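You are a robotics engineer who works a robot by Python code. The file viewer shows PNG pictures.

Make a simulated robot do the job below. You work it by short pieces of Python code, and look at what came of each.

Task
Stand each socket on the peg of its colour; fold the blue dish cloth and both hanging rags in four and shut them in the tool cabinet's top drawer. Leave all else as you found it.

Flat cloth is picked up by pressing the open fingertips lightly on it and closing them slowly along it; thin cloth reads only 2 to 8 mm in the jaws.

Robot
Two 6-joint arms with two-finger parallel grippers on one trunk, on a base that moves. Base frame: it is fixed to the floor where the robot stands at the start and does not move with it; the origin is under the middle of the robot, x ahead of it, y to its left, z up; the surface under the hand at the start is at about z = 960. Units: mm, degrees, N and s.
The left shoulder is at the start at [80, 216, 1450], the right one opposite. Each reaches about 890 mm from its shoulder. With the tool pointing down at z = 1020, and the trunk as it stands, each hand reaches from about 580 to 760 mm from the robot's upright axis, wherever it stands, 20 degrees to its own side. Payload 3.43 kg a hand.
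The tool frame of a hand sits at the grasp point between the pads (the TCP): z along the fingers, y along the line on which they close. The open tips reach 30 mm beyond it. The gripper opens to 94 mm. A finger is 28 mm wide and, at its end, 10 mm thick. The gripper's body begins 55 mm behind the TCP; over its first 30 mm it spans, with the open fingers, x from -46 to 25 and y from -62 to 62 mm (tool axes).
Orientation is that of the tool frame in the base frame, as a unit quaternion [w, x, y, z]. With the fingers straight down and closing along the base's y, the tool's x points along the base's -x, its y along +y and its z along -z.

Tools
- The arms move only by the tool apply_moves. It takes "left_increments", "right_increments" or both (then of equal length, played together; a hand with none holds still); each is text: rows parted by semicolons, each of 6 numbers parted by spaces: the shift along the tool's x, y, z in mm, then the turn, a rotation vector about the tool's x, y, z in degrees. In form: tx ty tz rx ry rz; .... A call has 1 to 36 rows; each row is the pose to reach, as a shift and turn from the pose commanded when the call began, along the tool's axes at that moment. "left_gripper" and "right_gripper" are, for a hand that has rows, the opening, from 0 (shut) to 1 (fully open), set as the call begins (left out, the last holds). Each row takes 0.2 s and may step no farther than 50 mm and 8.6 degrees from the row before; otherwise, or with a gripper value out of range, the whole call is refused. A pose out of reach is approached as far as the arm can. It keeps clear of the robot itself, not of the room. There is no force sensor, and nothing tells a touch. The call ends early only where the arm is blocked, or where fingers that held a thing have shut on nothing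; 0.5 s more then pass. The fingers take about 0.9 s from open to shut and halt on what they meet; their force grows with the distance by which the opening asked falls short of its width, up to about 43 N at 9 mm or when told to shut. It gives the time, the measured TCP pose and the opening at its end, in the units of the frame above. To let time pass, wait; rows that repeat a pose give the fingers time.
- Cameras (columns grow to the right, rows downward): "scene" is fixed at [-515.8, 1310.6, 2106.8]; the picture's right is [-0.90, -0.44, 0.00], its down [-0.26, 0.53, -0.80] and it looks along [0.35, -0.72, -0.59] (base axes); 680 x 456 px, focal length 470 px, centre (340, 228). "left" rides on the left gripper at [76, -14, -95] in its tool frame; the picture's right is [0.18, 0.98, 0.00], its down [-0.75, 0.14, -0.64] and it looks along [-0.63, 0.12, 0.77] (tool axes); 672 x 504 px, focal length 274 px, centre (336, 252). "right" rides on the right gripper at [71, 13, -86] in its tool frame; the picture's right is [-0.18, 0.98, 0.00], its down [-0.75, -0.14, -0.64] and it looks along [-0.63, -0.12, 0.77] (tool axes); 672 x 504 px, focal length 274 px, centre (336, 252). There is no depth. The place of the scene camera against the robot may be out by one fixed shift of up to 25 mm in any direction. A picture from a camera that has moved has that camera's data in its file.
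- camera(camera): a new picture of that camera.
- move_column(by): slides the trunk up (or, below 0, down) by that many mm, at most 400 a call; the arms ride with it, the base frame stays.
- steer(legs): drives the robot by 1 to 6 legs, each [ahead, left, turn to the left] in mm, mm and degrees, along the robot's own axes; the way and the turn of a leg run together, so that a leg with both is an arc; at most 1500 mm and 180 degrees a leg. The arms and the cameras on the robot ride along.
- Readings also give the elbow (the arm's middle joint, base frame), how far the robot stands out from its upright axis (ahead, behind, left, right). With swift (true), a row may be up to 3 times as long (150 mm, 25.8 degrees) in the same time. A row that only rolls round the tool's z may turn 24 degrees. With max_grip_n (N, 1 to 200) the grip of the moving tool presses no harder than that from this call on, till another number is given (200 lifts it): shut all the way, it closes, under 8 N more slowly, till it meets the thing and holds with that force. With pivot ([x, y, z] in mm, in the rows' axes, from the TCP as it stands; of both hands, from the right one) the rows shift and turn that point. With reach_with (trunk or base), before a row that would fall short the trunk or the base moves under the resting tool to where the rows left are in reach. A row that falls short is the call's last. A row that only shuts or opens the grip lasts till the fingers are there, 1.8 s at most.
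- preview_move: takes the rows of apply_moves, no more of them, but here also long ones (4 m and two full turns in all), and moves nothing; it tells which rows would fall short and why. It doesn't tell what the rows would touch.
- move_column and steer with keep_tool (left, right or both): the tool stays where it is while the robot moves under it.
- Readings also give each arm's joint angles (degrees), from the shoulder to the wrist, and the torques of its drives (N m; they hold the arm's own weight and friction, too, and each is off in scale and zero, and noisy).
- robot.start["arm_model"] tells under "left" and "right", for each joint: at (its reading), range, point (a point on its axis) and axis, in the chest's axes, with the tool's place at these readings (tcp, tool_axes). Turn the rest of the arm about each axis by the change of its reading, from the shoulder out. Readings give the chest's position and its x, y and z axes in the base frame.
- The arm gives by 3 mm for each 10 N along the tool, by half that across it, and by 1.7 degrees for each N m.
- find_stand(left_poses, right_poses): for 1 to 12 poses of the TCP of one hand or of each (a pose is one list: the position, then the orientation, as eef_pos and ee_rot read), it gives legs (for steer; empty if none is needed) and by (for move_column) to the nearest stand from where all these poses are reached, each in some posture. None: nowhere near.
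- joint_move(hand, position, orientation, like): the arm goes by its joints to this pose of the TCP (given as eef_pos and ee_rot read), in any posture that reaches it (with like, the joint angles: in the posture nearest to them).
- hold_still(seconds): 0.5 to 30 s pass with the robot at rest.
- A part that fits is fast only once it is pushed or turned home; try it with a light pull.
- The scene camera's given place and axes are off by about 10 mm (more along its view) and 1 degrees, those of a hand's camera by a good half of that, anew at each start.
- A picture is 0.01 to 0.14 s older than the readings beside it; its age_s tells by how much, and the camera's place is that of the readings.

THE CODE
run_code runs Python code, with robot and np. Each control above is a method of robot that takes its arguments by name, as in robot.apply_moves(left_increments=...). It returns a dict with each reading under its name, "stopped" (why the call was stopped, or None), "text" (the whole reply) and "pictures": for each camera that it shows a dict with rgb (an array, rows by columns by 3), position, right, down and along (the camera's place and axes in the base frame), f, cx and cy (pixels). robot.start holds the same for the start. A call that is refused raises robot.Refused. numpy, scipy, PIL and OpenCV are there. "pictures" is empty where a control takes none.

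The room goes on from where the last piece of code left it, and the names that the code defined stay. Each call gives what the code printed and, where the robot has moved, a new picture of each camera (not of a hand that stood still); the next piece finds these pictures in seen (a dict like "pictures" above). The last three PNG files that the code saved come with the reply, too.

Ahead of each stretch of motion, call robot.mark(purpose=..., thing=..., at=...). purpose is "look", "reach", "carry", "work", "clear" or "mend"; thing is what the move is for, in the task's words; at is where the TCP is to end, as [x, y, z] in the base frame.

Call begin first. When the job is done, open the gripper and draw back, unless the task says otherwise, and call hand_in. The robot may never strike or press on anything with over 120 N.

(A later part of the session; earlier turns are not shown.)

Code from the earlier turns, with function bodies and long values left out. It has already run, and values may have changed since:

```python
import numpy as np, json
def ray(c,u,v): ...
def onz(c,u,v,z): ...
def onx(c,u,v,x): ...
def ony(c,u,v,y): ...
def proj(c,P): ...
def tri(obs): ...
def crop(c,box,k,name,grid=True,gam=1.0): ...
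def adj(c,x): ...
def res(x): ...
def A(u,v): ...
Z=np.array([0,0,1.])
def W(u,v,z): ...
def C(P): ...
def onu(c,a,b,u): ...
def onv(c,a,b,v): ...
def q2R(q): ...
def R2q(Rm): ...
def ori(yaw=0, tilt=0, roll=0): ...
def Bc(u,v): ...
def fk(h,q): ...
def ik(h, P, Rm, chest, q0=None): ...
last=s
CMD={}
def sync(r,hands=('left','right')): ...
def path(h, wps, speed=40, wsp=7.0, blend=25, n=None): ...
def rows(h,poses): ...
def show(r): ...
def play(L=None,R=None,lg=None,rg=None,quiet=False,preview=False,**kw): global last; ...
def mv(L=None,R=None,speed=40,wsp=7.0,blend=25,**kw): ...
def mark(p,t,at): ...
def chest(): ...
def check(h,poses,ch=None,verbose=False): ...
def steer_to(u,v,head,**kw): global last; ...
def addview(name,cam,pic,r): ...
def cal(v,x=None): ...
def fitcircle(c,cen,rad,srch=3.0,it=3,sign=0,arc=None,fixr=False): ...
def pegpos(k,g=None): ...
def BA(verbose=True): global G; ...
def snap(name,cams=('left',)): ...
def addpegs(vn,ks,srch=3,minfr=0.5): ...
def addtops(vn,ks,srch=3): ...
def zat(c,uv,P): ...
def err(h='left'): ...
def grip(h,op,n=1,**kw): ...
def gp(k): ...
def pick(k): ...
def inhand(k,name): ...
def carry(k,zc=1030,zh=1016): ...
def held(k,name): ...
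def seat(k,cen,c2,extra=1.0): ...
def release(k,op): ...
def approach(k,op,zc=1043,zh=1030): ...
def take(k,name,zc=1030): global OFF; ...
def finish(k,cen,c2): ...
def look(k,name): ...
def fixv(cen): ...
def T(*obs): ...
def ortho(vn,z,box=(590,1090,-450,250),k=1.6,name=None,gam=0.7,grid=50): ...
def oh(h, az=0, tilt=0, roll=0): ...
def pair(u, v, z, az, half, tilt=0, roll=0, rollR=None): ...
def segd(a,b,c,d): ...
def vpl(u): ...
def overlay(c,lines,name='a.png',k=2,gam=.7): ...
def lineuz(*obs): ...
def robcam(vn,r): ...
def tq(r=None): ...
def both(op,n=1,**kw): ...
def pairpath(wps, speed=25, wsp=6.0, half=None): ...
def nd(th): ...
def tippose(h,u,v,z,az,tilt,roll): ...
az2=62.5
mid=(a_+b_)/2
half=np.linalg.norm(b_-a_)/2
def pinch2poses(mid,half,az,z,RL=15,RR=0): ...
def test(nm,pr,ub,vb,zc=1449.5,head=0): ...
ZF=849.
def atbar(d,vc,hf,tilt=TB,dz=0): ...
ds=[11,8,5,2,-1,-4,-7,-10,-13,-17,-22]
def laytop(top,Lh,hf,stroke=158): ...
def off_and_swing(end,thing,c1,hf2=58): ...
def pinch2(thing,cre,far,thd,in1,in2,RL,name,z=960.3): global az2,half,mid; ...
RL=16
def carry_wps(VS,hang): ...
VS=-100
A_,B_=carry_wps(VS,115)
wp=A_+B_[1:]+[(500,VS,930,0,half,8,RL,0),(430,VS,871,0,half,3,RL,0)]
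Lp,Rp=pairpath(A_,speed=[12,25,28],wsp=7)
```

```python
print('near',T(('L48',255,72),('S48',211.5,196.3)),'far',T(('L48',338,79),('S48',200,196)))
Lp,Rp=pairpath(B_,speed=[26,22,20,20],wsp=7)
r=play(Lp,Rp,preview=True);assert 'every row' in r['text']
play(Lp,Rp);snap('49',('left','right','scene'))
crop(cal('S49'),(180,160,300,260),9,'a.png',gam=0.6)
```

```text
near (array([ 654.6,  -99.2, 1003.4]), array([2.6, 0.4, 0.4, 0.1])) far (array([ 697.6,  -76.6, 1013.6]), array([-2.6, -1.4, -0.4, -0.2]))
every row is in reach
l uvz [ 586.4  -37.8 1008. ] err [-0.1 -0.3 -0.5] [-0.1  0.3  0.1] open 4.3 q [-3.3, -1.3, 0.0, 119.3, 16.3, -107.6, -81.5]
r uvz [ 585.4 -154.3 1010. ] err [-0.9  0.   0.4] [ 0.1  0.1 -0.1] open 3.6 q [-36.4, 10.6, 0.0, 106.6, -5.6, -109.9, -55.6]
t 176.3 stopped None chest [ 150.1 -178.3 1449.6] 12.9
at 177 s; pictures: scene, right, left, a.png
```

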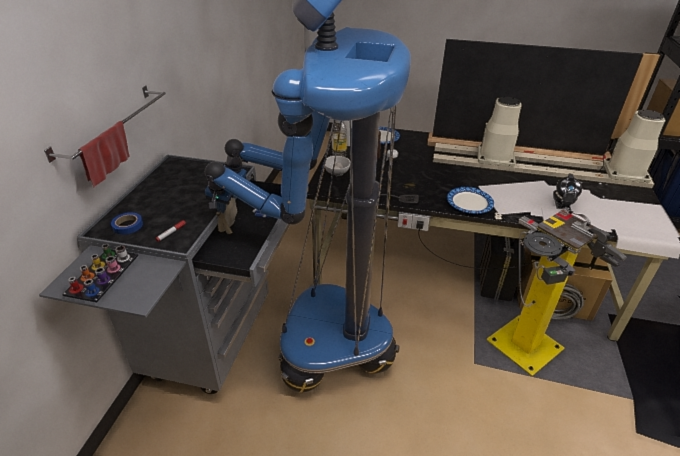

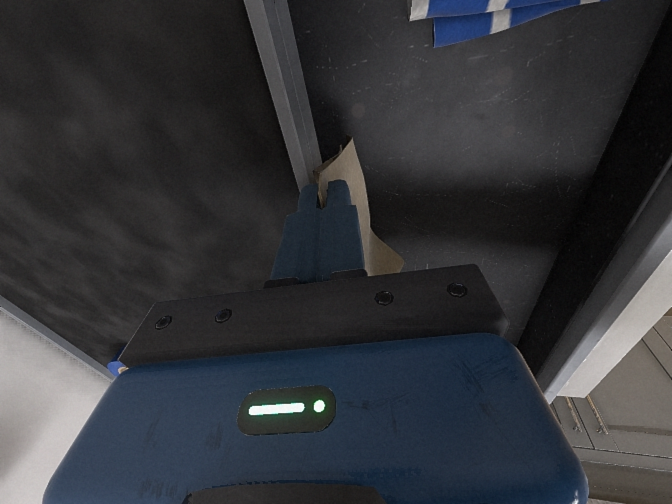

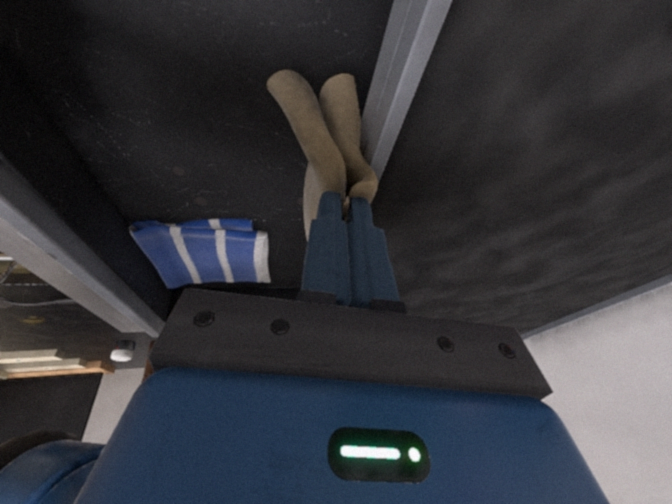

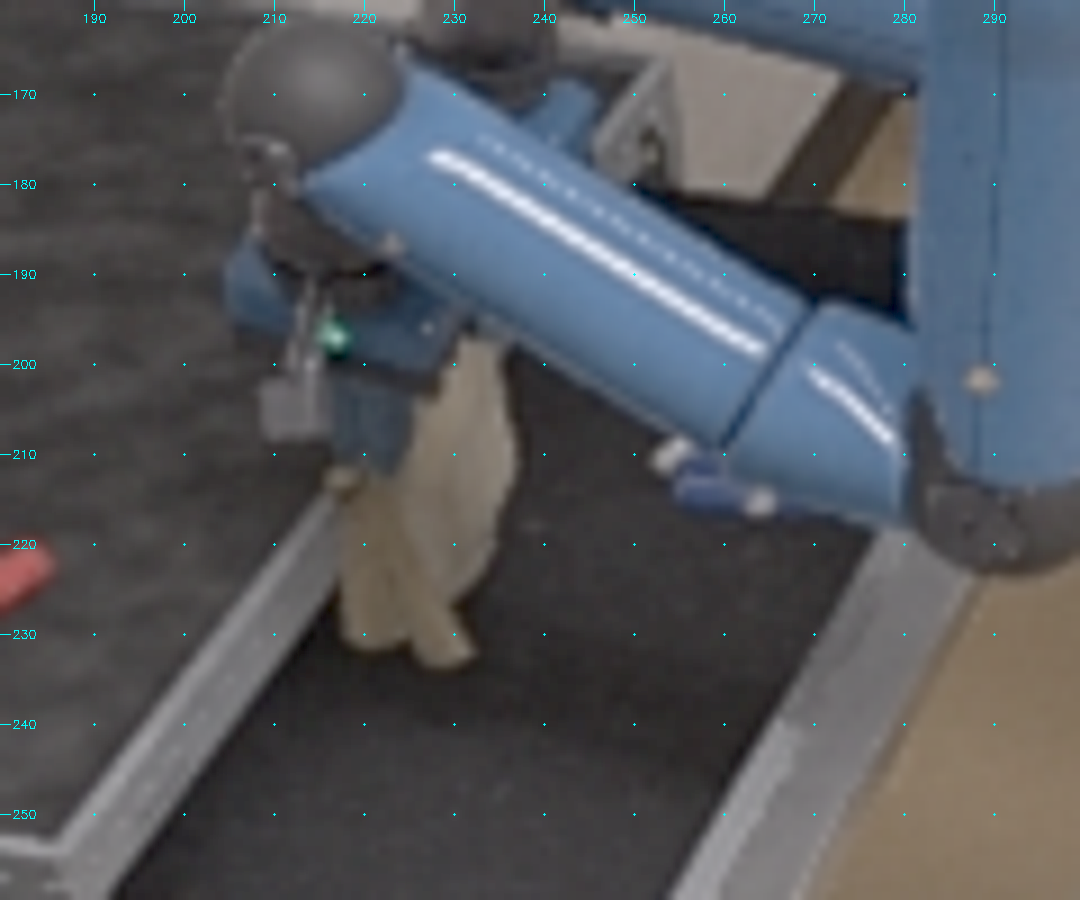

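```python
print('near',T(('L49',284,70),('S49',229,233.7)),'far',T(('L49',342,73.5),('S49',220.5,231.5)))
wp=[B_[-1],(586,VS,948,0,half,9,RL,0),(552,VS,943,0,half,9,RL,0),(505,VS,932,0,half,9,RL,0)]
Lp,Rp=pairpath(wp,speed=[12,14,14]);check('left',Lp);check('right',Rp)
play(Lp,Rp);snap('50',('left','right','scene'))
```

```text
near (array([558.8, -16.9, 884.6]), array([-0.5,  0.5, -0.1,  0.1])) far (array([593.6, -10.2, 894.6]), array([-2.3,  1.2, -0.4,  0.1]))
left n 9 worst 0.0 min [  -4.4  -17.3    0.   116.7   15.4 -105.4  -83.5] max [ -3.3  -2.2   0.  125.2  16.1 -97.4 -82.3]
right n 9 worst 0.0 min [ -45.1   -1.5    0.   104.    -6.6 -107.9  -55.4] max [ -36.6    9.9    0.   112.1   -5.6 -104.2  -46.8]
l uvz [500.2 -37.9 960.6] err [-0.3 -0.5  0.1] [-0.1  0.1  0.1] open 4.3 q [-4.5, -17.4, 0.0, 125.3, 15.4, -97.4, -83.3]
r uvz [ 500.  -155.1  962.4] err [-0.3 -0.8  0.8] [ 0.1  0.  -0.1] open 3.6 q [-45.0, -1.5, 0.0, 112.4, -6.5, -104.4, -46.8]
t 180.0 stopped None chest [ 149.5 -178.4 1449.6] 12.9
at 180 s; pictures: scene, right, left
```

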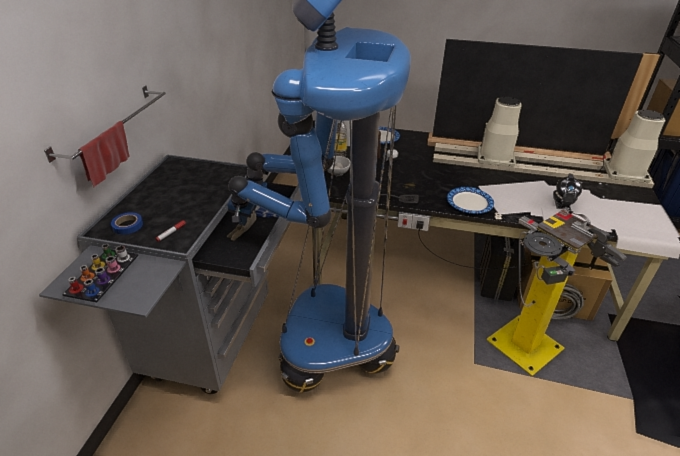

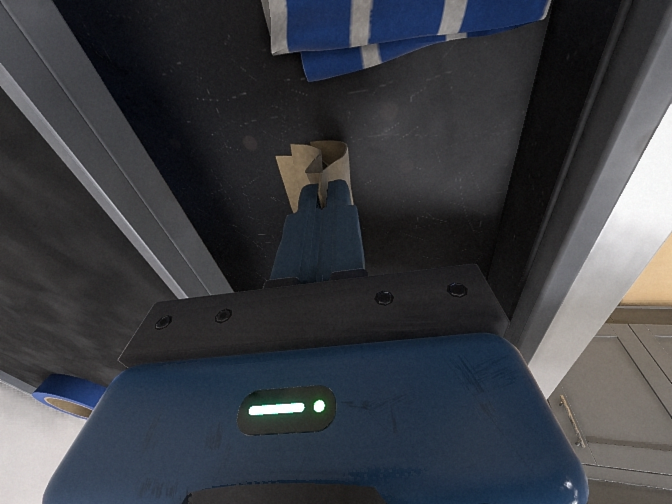

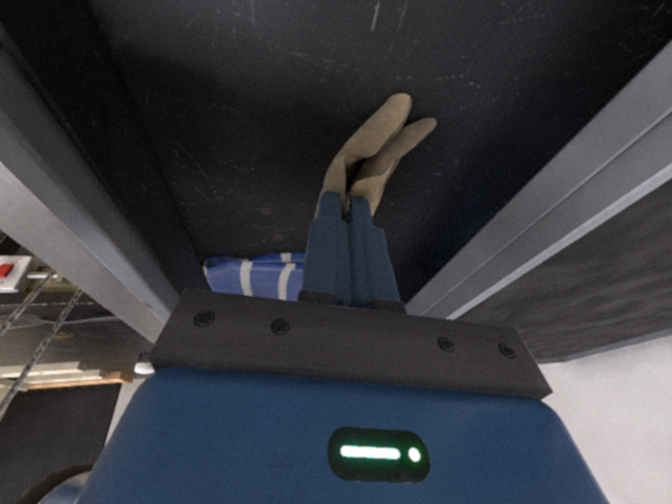

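```python
wp=[wp[-1],(468,VS,916,0,half,8,RL,0),(436,VS,890,0,half,5,RL,0),(418,VS,871,0,half,3,RL,0)]
Lp,Rp=pairpath(wp,speed=[16,16,12]);check('left',Lp);check('right',Rp)
play(Lp,Rp);snap('51',('left','right','scene'))
```

```text
left n 8 worst 0.0 min [ -5.9 -28.6   0.  122.1  15.3 -96.2 -84.2] max [ -4.6 -19.4   0.  126.3  15.6 -88.9 -83.6]
right n 8 worst 0.0 min [ -53.6   -9.2    0.   109.4   -6.4 -103.7  -45.3] max [-46.5  -2.9   0.  113.2  -2.4 -98.4 -36.7]
l uvz [415.7 -38.  900.6] err [-0.8 -0.5  0.8] [ 0.2  0.1 -0. ] open 4.3 q [-6.3, -28.8, 0.0, 122.4, 15.5, -89.1, -83.8]
r uvz [ 416.1 -155.2  901.2] err [-0.3 -0.9  0.2] [ 0.1 -0.   0. ] open 3.6 q [-53.6, -9.4, 0.0, 109.7, -2.4, -98.4, -36.8]
t 182.0 stopped None chest [ 149.5 -178.4 1449.6] 12.9
at 182 s; pictures: scene, right, left
```

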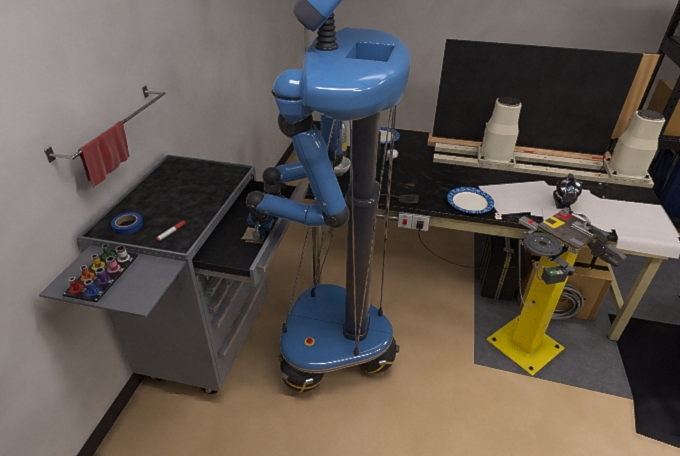

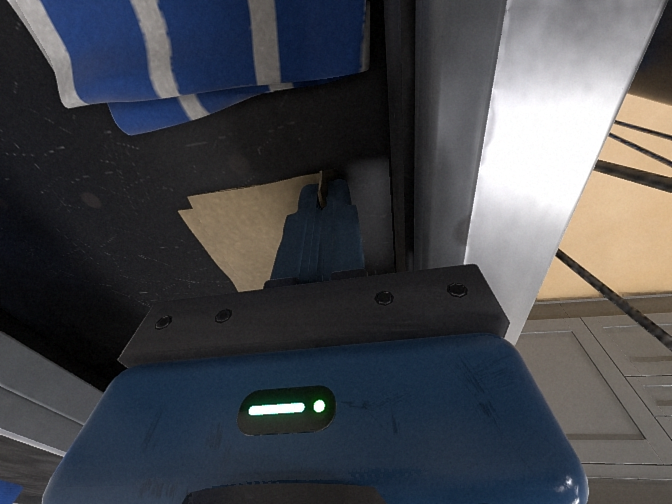

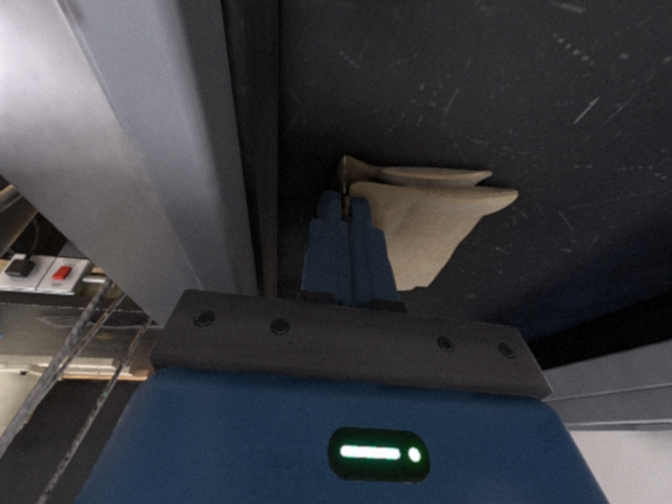

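```python
def out_of_drawer(cur,thing,name):
    VS=cur[1];hf=cur[4]
    mark('clear',thing,W(480,VS+hf,1010))
    both(16,quiet=True,max_grip_n=200)
    wp=[cur,(cur[0],VS,905,0,hf,3,RL,0),(445,VS,950,0,hf,9,RL,0),(485,VS,985,0,hf+10,18,12,0)]
    Lp,Rp=pairpath(wp,speed=[16,30,30]);a=check('left',Lp);b=check('right',Rp);assert max(a,b)<1.5
    play(Lp,Rp);snap(name,('left','right','scene'))
    bx=(360,620,int(VS-130),int(VS+130))
    ortho('L'+name,857,box=bx,k=3,name='a.png',grid=20);ortho('R'+name,857,box=bx,k=3,name='b.png',grid=20)
    return wp[-1]
cur=out_of_drawer(wp[-1],'tan rag','52')
```

```text
left n 6 worst 0.0 min [ -7.5 -28.7   0.  124.8   9.7 -96.6 -83.5] max [ -5.9 -24.7   0.  139.3  15.6 -91.4 -81.9]
right n 6 worst 0.0 min [ -53.6   -9.     0.   111.8  -14.7 -108.2  -44.4] max [ -51.4   -6.1    0.   125.3   -2.5 -101.   -36.8]
l uvz [ 475.8  -29.7 1013.4] err [-0.1 -0.2  0.5] [-0.1  0.   0.1] open 16.3 q [-7.6, -24.8, 0.0, 139.4, 9.7, -95.2, -81.8]
r uvz [ 475.9 -165.3 1014.1] err [ 0.2 -1.   0.6] [-0.   0.3  0.1] open 15.6 q [-51.2, -6.0, 0.0, 125.5, -14.5, -107.6, -44.7]
t 188.9 stopped None chest [ 149.6 -178.3 1449.6] 12.9
at 189 s; pictures: scene, right, left, a.png, b.png
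```

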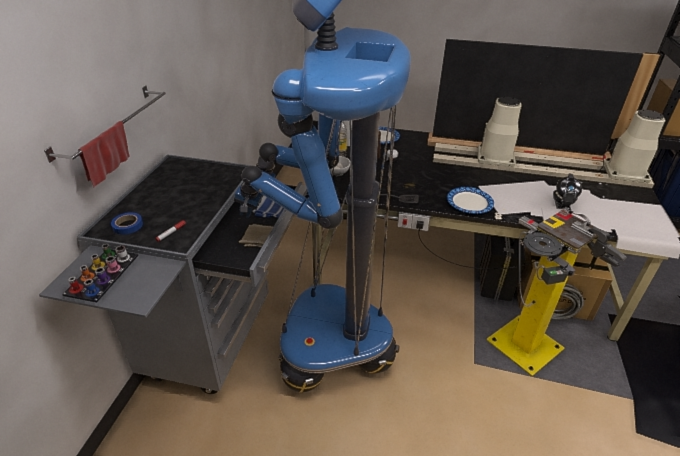

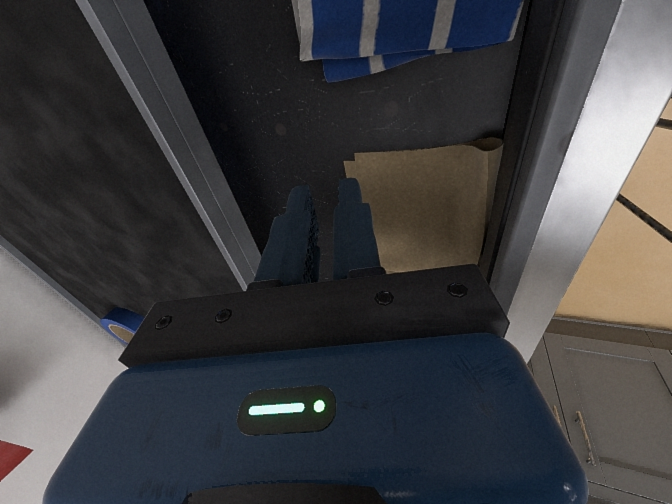

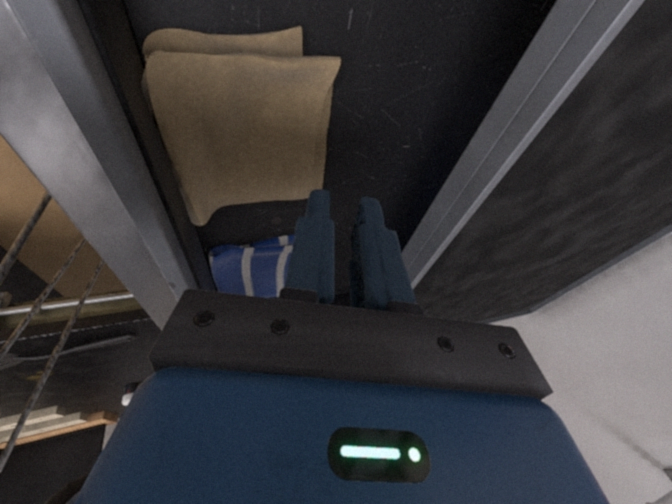

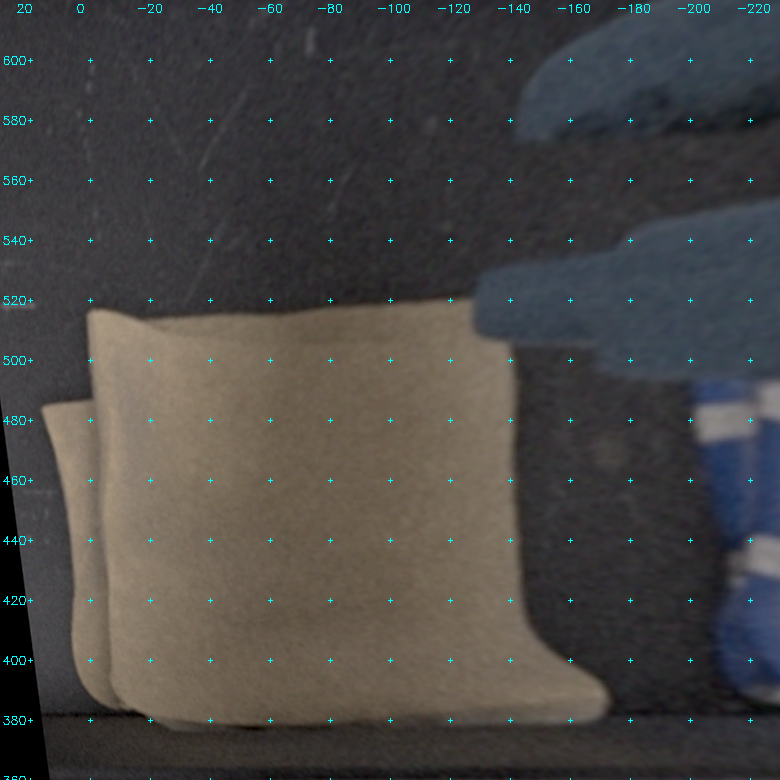

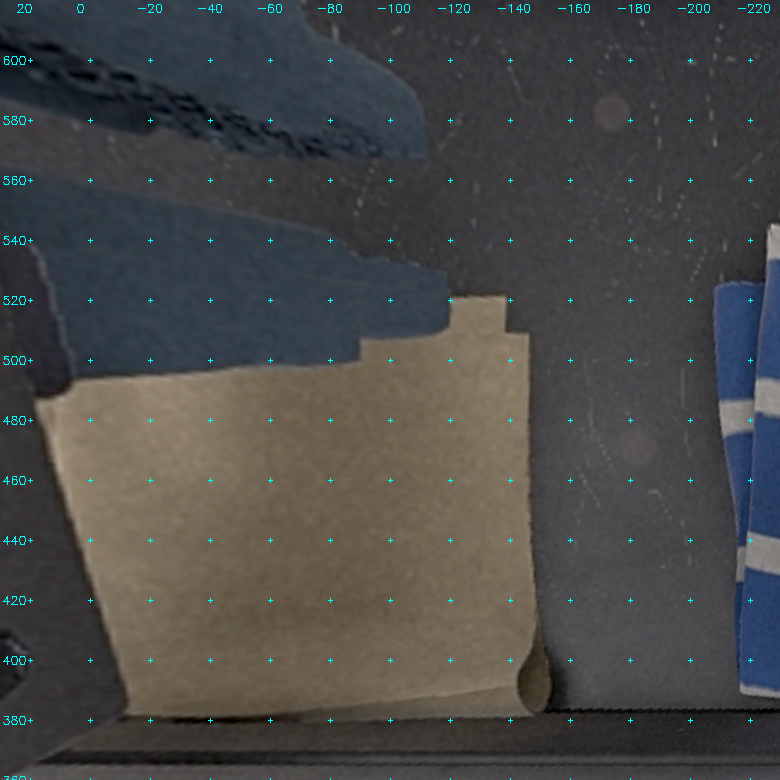

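```python
print('red TL',T(('L23',584,52),('L24',517.5,43),('S0',79.8,148.3)))
mark('reach','red rag',pair(990,43,1297,0,108,65,0,0)['left'][0])
b0=C(last['chest position']);r=steer_to(150,-100,12.9);b1=C(last['chest position'])
cur=(cur[0]+b1[0]-b0[0],cur[1]+b1[1]-b0[1])+tuple(cur[2:])
pre=(945,43,1326,0,108,57,0,0)
wp=[cur,(565,-15,1045,0,78,28,8,0),(720,10,1160,0,98,43,0,0),pre]
Lp,Rp=pairpath(wp,speed=[40,45,42]);check('left',Lp);check('right',Rp)
r=play(Lp,Rp,preview=True);assert 'every row' in r['text']
play(Lp,Rp,lg=40,rg=40);snap('53',('left','right','scene'))
crop(cal('L53'),(180,0,420,220),5,'a.png',gam=0.8);crop(cal('R53'),(260,25,490,200),5,'b.png',gam=0.8)
```

```text
red TL (array([ 981.4,  158.8, 1312.3]), array([-0.7,  0.4,  0.9,  1. , -0.4,  0.7]))
l uvz [ 475.6   51.3 1012.8] err [0. 0. 0.] [0. 0. 0.] open 16.3 q [-7.5, -24.8, 0.0, 139.4, 9.7, -95.2, -81.8]
r uvz [ 475.7  -84.2 1013.7] err [0. 0. 0.] [0. 0. 0.] open 15.6 q [-51.2, -6.0, 0.0, 125.5, -14.5, -107.6, -44.7]
t 190.7 stopped None chest [ 149.6  -96.4 1449.7] 12.9
left n 14 worst 0.0 min [  -6.8  -20.4    0.    93.7   -0.9 -101.2  -92.2] max [  3.4  47.2   0.  140.4   7.9 -84.  -82.7]
right n 14 worst 0.0 min [ -48.5   -3.7    0.    78.4  -22.7 -107.1  -71.6] max [-25.4  54.    0.  126.9 -17.  -79.  -48.7]
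every row is in reach
l uvz [ 920.1  148.4 1343.7] err [ 0.2 -2.6  1.4] [-0.  -0.  -0.1] open 40.3 q [3.6, 47.4, 0.0, 93.8, 3.2, -84.2, -92.4]
r uvz [ 919.6  -68.  1342.8] err [-0.2 -3.   0.5] [0.  0.1 0.2] open 39.6 q [-25.5, 54.1, 0.0, 78.5, -21.4, -79.2, -71.3]
t 194.0 stopped None chest [ 149.5 -100.1 1449.6] 12.9
at 194 s; pictures: scene, right, left, a.png, b.png
```

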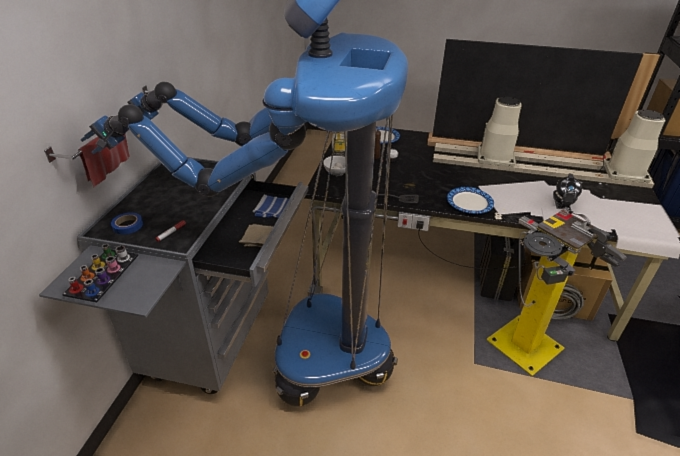

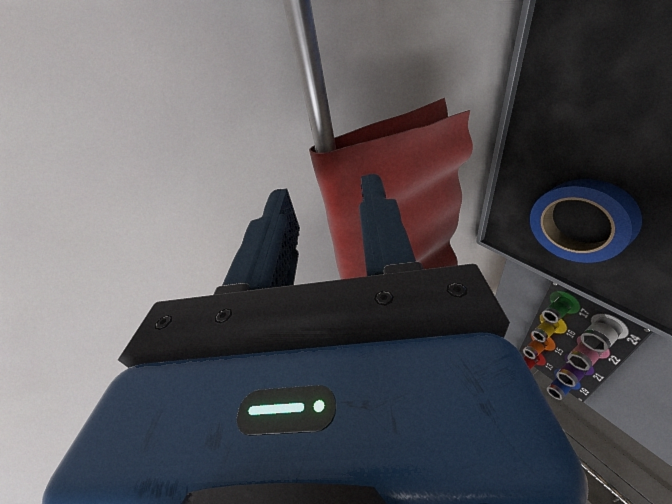

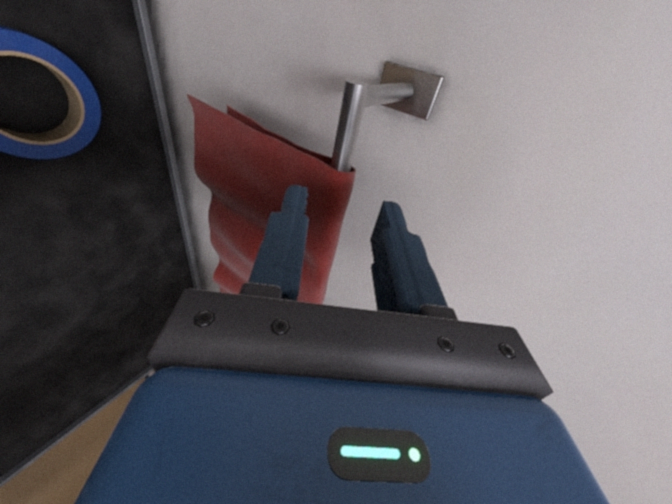

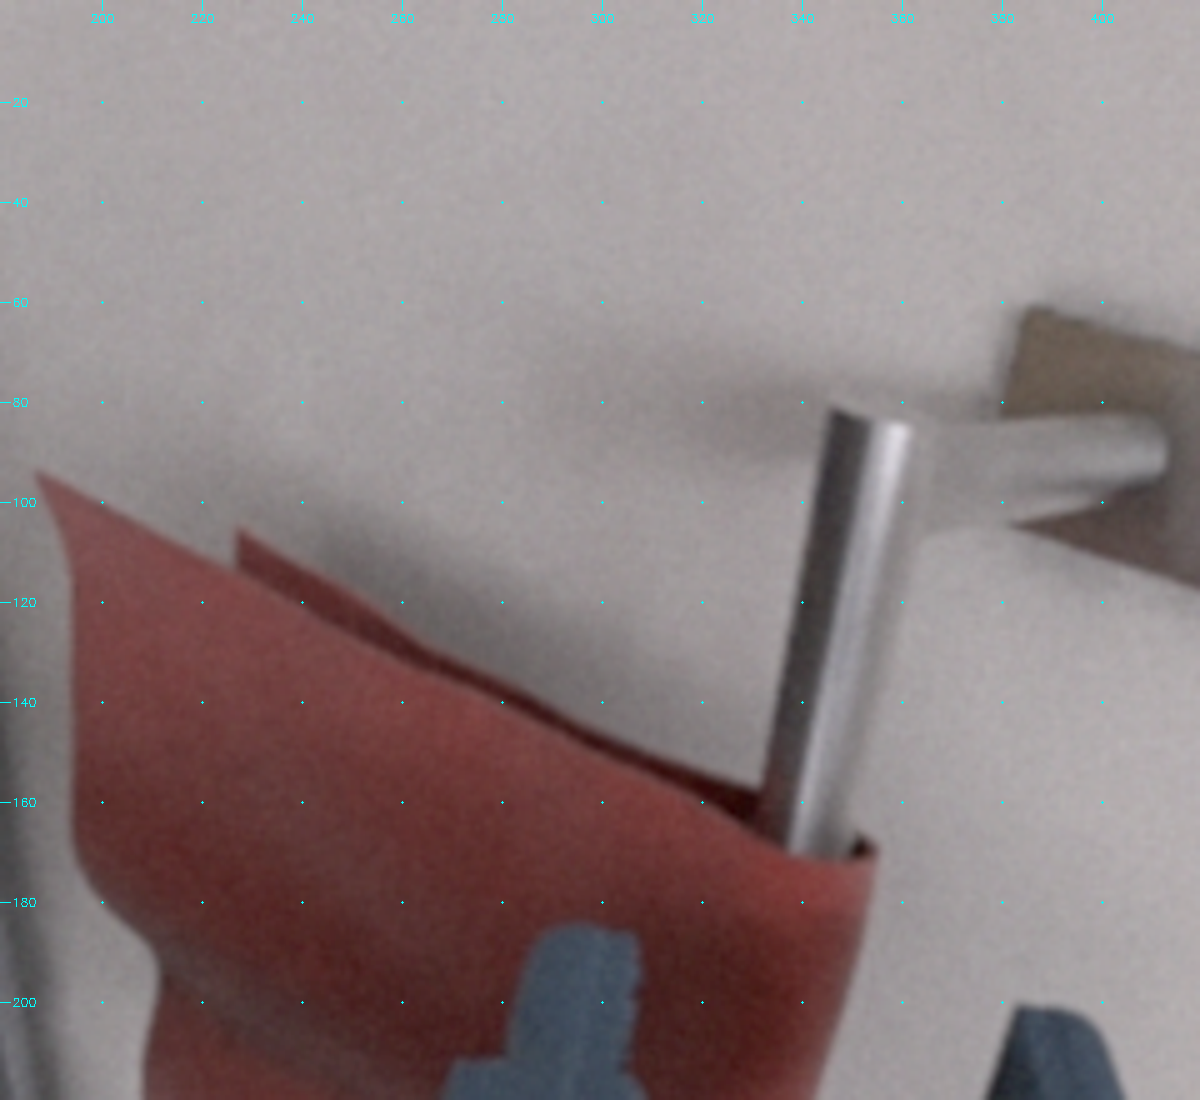

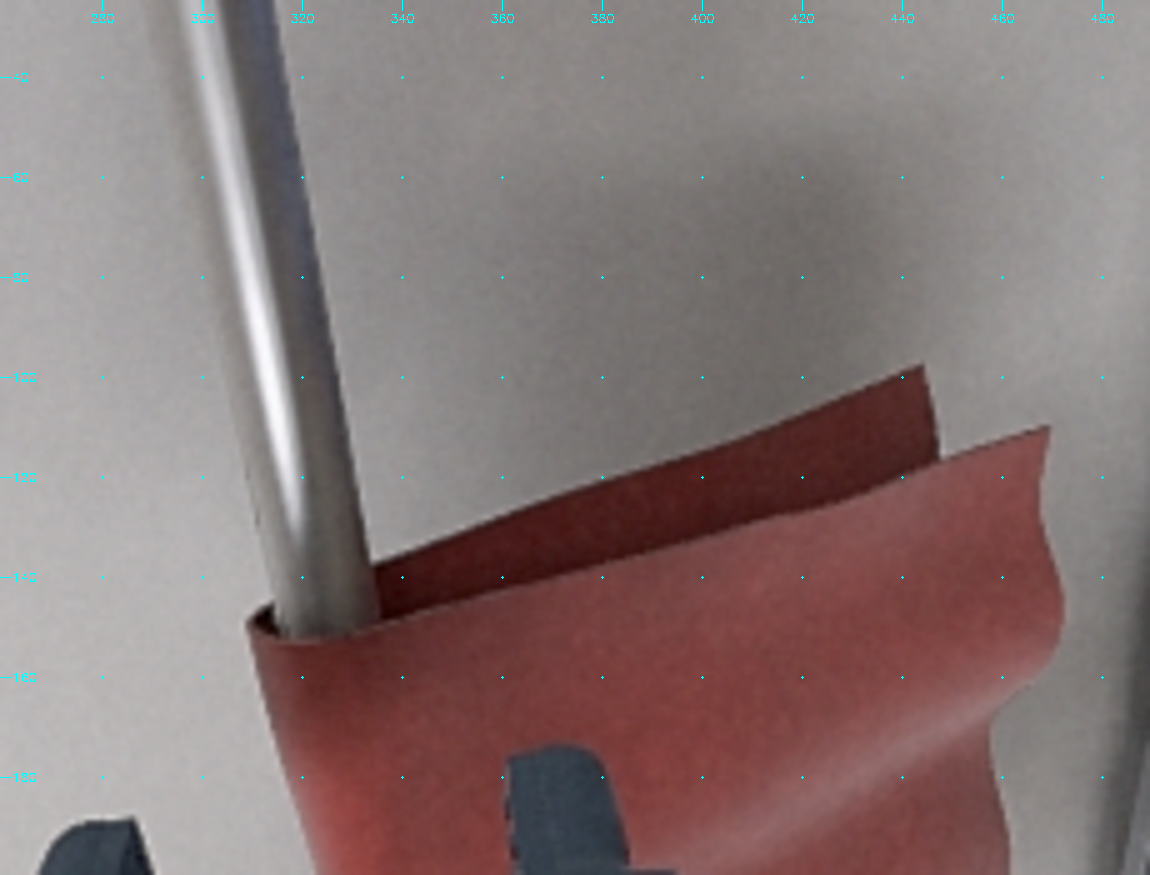

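```python
print('bar',[C(onu(cal('L53'),a,140,982)) for a in(346,)],C(onu(cal('R53'),316,100,982)))
print('TL',C(onu(cal('L53'),355,170,985)),'TR',C(onu(cal('R53'),309,149,985)))
print('BL',T(('L53',186.5,93),('L23',507,26.5)),'back',C(onu(cal('L53'),227,104.5,988)))
print('BR',T(('R53',469.5,109.5),('L23',443.5,169.5)),'back',T(('R53',444,97.5),('L40',231,42.5)))
sync(last)
```

```text
bar [array([ 982. ,  176.7, 1303.6])] [ 982.  -115.3 1302.9]
TL [ 985.   159.7 1313.1] TR [ 985.   -89.  1313.2]
BL (array([ 972.5,  166.5, 1162.6]), array([ 0.5,  2.1,  0.3, -1.2])) back [ 988.   165.8 1189.4]
BR (array([ 976.7,  -73.6, 1167.4]), array([-0.4,  0.9, -0.2,  0.3])) back (array([1005. ,  -80.7, 1164.9]), array([ 0.4, -0. ,  0.4,  0.1]))
at 194 s; pictures: none, as the robot has not moved
```

```python
TB=62;tb=np.array([np.sin(np.radians(TB)),-np.cos(np.radians(TB))])
vc,hf=37,106
wp=[(945,40.2,1327,0,108,57,0,0),atbar(-22,vc,hf,TB),atbar(14,vc,hf,TB)]
Lp,Rp=pairpath(wp,speed=[16,12]);a=check('left',Lp);b=check('right',Rp);assert max(a,b)<1.5
mark('reach','red rag',Lp[-1][0]);play(Lp,Rp,quiet=True)
mark('work','red rag',pair(*atbar(-22,vc,hf,TB))['left'][0])
r=both(0,max_grip_n=12);snap('54',('left','right'))
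assert 14<r['left_opening']<20 and 14<r['right_opening']<20
prs=[pair(*atbar(d,vc,hf,TB)) for d in ds]
play([p['left'] for p in prs],[p['right'] for p in prs],lg=0,rg=0);snap('55',('left','right','scene'))
```

```text
left n 5 worst 0.0 min [  2.8  45.3   0.   82.7   2.7 -78.6 -92.3] max [  3.2  47.3   0.   92.5   2.9 -68.  -92.2]
right n 5 worst 0.0 min [-25.3  52.6   0.   65.9 -23.6 -74.  -70.1] max [-23.8  55.3   0.   77.  -22.6 -63.4 -67.2]
l uvz [ 967.9  143.4 1309.2] err [ 0.1  0.4 -1.3] [ 0.1 -0.  -0.1] open 16.8 q [2.8, 47.1, 0.0, 82.9, 2.7, -68.1, -92.5]
r uvz [ 968.4  -67.9 1309.3] err [ 0.5  1.1 -1.2] [ 0.1  0.2 -0.4] open 16.8 q [-24.0, 55.4, 0.0, 65.7, -23.8, -63.5, -66.8]
t 199.0 stopped None chest [ 149.9 -100.2 1449.6] 12.9
l uvz [ 935.6  143.  1327. ] err [-0.4  0.  -0.4] [ 0.2 -0.1 -0.1] open 2.9 q [3.0, 44.6, 0.0, 92.1, 2.8, -74.7, -92.3]
r uvz [ 936.4  -68.7 1328.2] err [0.3 0.3 0.8] [ 0.1 -0.  -0.2] open 11.5 q [-25.2, 52.1, 0.0, 76.3, -23.6, -70.5, -68.9]
t 202.4 stopped None chest [ 150.  -100.1 1449.6] 12.9
at 204 s; pictures: scene, right, left
```

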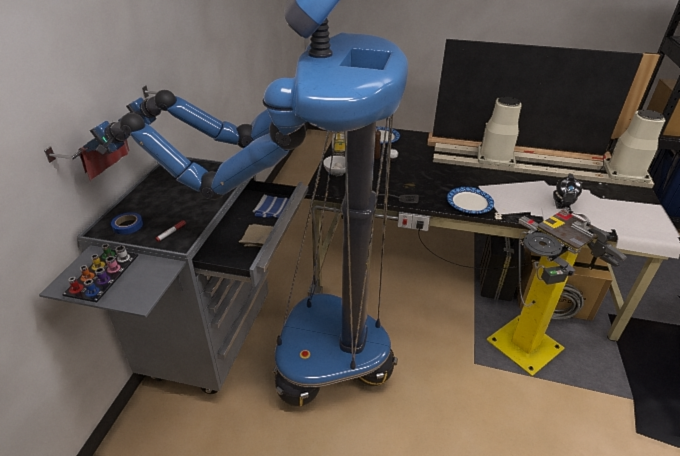

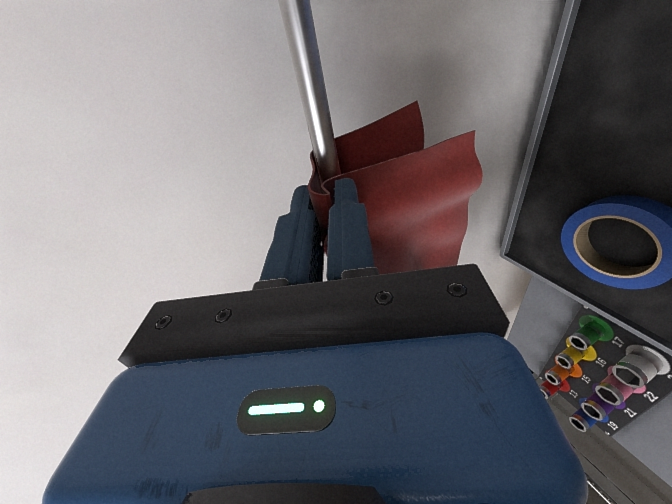

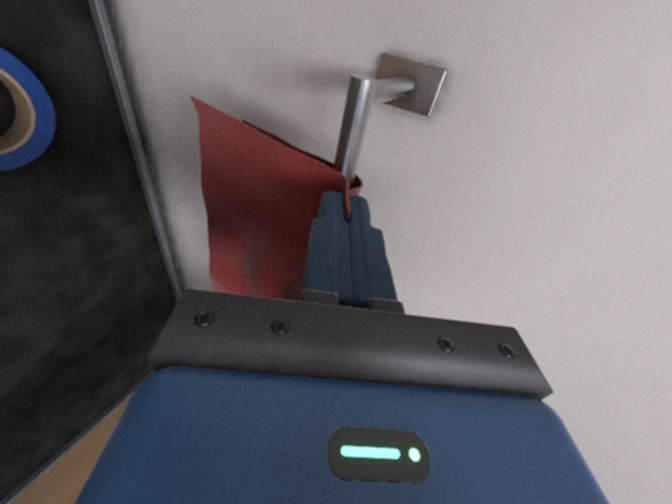

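```python
crop(cal('R55'),(260,120,400,260),7,'a.png',gam=0.7)
both(0,max_grip_n=30);snap('56',('left','right'))
crop(cal('R56'),(260,120,400,260),7,'b.png',gam=0.7);crop(cal('L56'),(280,130,420,270),7,'c.png',gam=0.7)
```

```text
l uvz [ 935.7  143.  1327. ] err [-0.3  0.  -0.4] [ 0.1 -0.  -0.1] open 2.6 q [3.0, 44.6, 0.0, 92.1, 2.8, -74.7, -92.3]
r uvz [ 936.2  -68.6 1327.2] err [ 0.1  0.4 -0.2] [ 0.3 -0.2 -0.2] open 2.9 q [-25.2, 51.8, 0.0, 76.5, -23.7, -70.1, -68.8]
t 205.6 stopped None chest [ 150.  -100.1 1449.6] 12.9
at 207 s; pictures: scene, right, a.png, b.png, c.png
```

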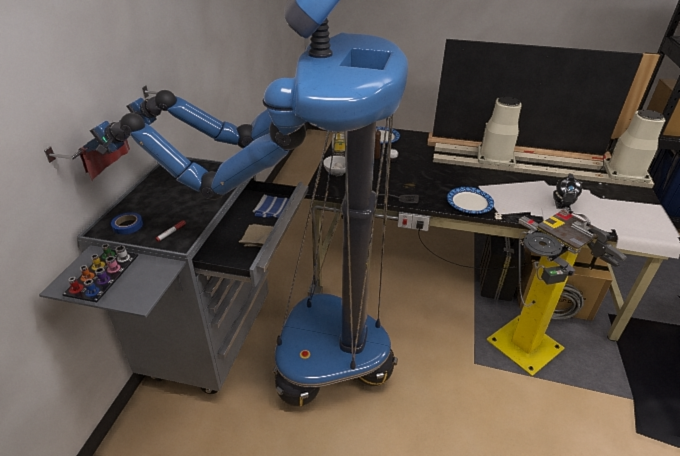

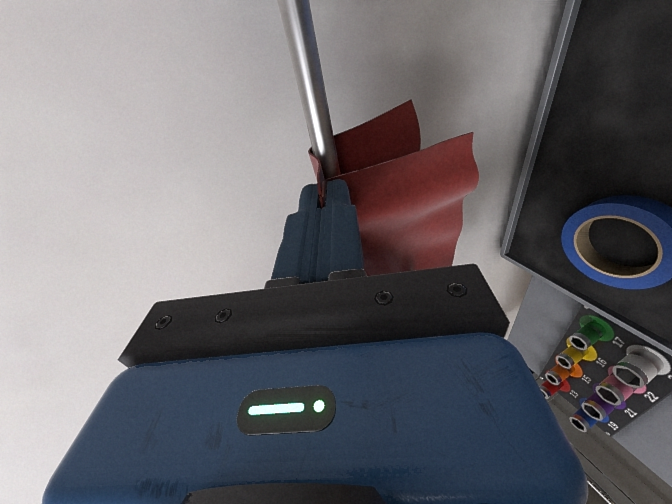

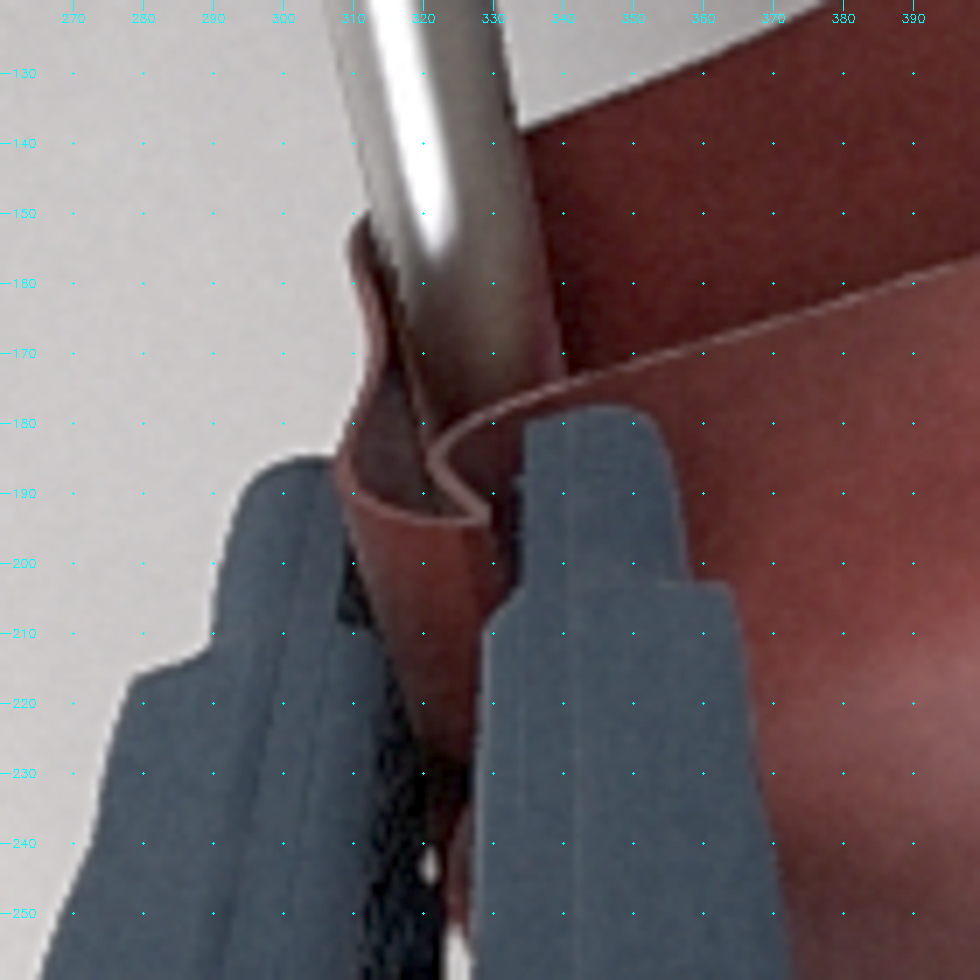

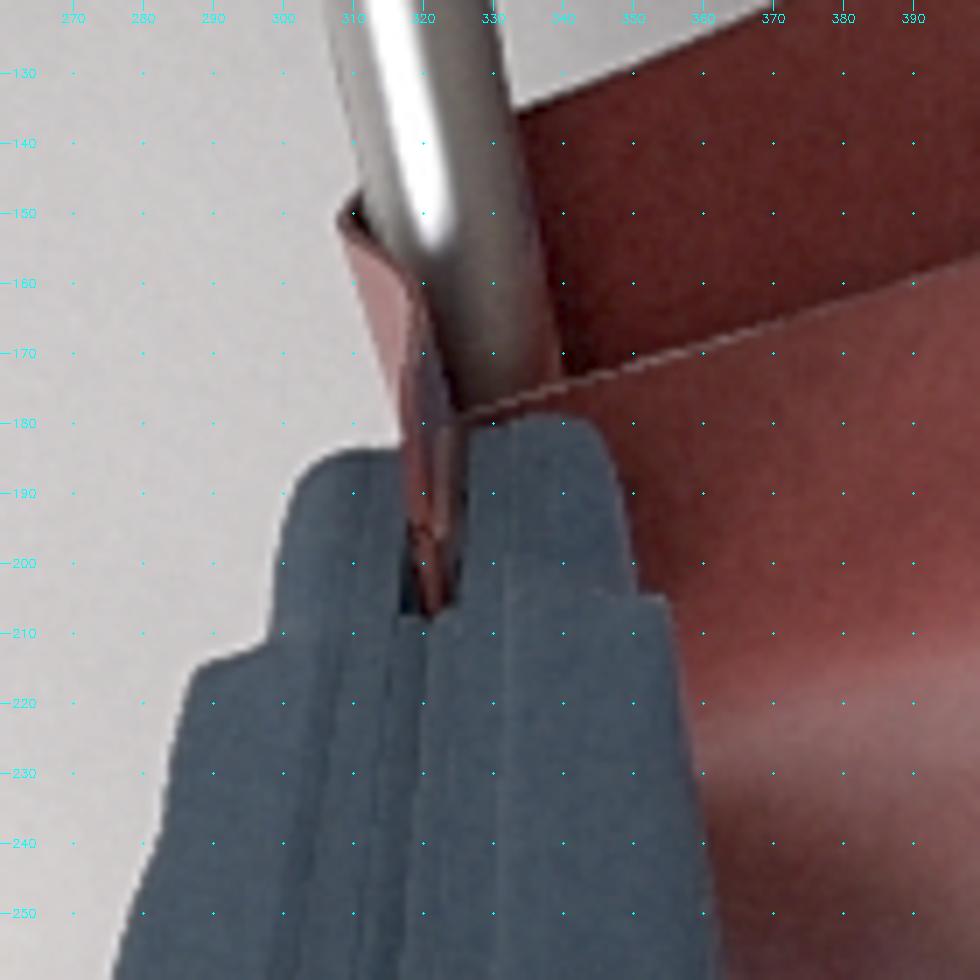

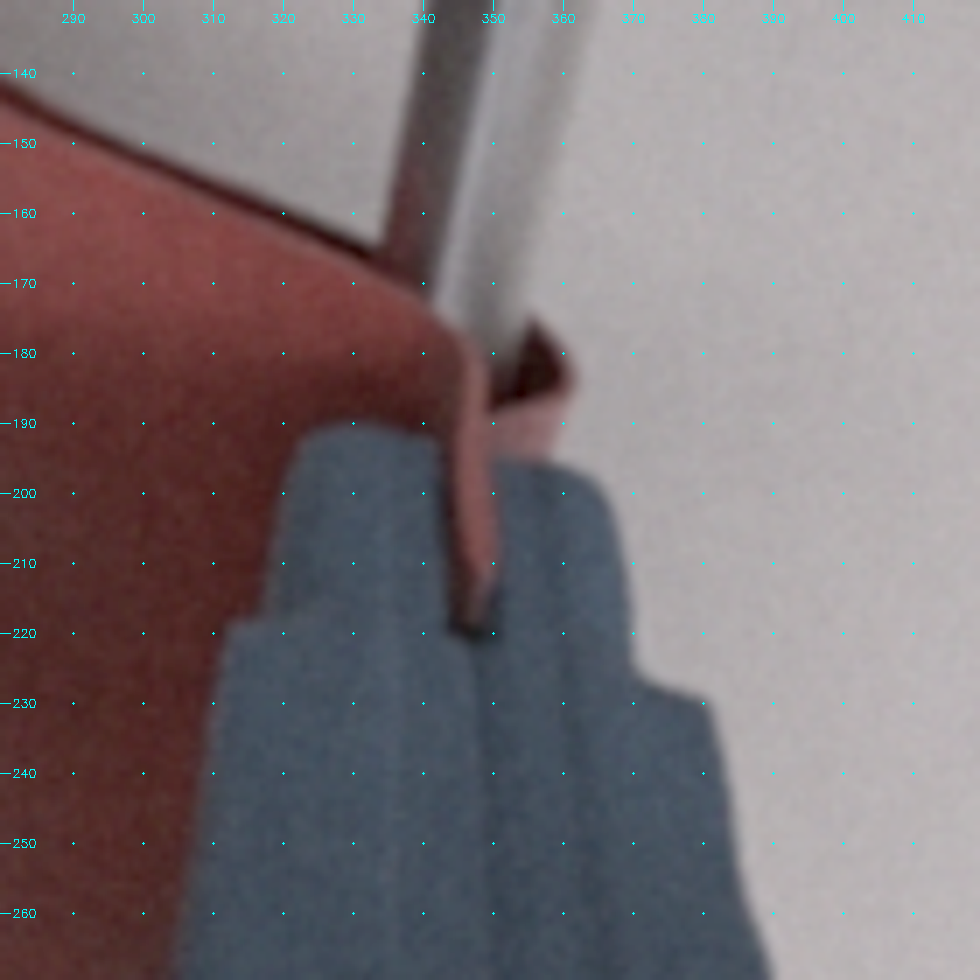

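```python
th=28;n_,d_=nd(th);c0=np.array([772,-148.]);e0=c0+92*n_
cur=atbar(-22,vc,hf,TB)
top=(*e0,1102,-th,107.5,28,0,0)
wp=[cur,(935,vc,1356,0,hf,62,0,0),(895,vc,1398,0,hf,61,0,0),(862,vc-10,1385,0,hf,58,0,0),(850,-60,1290,-8,hf+1,48,0,0),(e0[0],e0[1]+8,1150,-th+3,107.5,32,0,0),top]
Lp,Rp=pairpath(wp,speed=[20,22,22,35,35,22]);check('left',Lp);check('right',Rp)
r=play(Lp,Rp,preview=True);assert 'every row' in r['text']
mark('carry','red rag',Lp[-1][0])
play(Lp,Rp);snap('57',('left','right','scene'))
crop(cal('S57'),(110,120,260,240),8,'a.png',gam=0.7)
```

```text
left n 19 worst 0.0 min [ -15.5   40.4    0.    64.6    1.9 -101.2 -101.7] max [  3.3  47.8   0.  112.2   5.9 -77.9 -90.9]
right n 19 worst 0.0 min [ -28.3   28.6    0.    79.4  -24.3 -105.8  -76. ] max [ -9.7  53.5   0.  106.9 -17.2 -73.5 -59.7]
every row is in reach
l uvz [ 891.   -89.6 1126.8] err [-0.3  0.1 -1.7] [-0.1 -0.1  0.1] open 2.6 q [-15.6, 46.4, 0.0, 65.0, 5.8, -83.9, -101.5]
r uvz [ 790.4 -278.7 1127.4] err [ 0.1  0.8 -1.1] [ 0.2 -0.1 -0.3] open 2.9 q [-9.8, 28.5, 0.0, 98.2, -17.2, -103.3, -59.3]
t 210.9 stopped None chest [ 150.6 -100.5 1449.6] 12.9
at 212 s; pictures: scene, right, left, a.png
```

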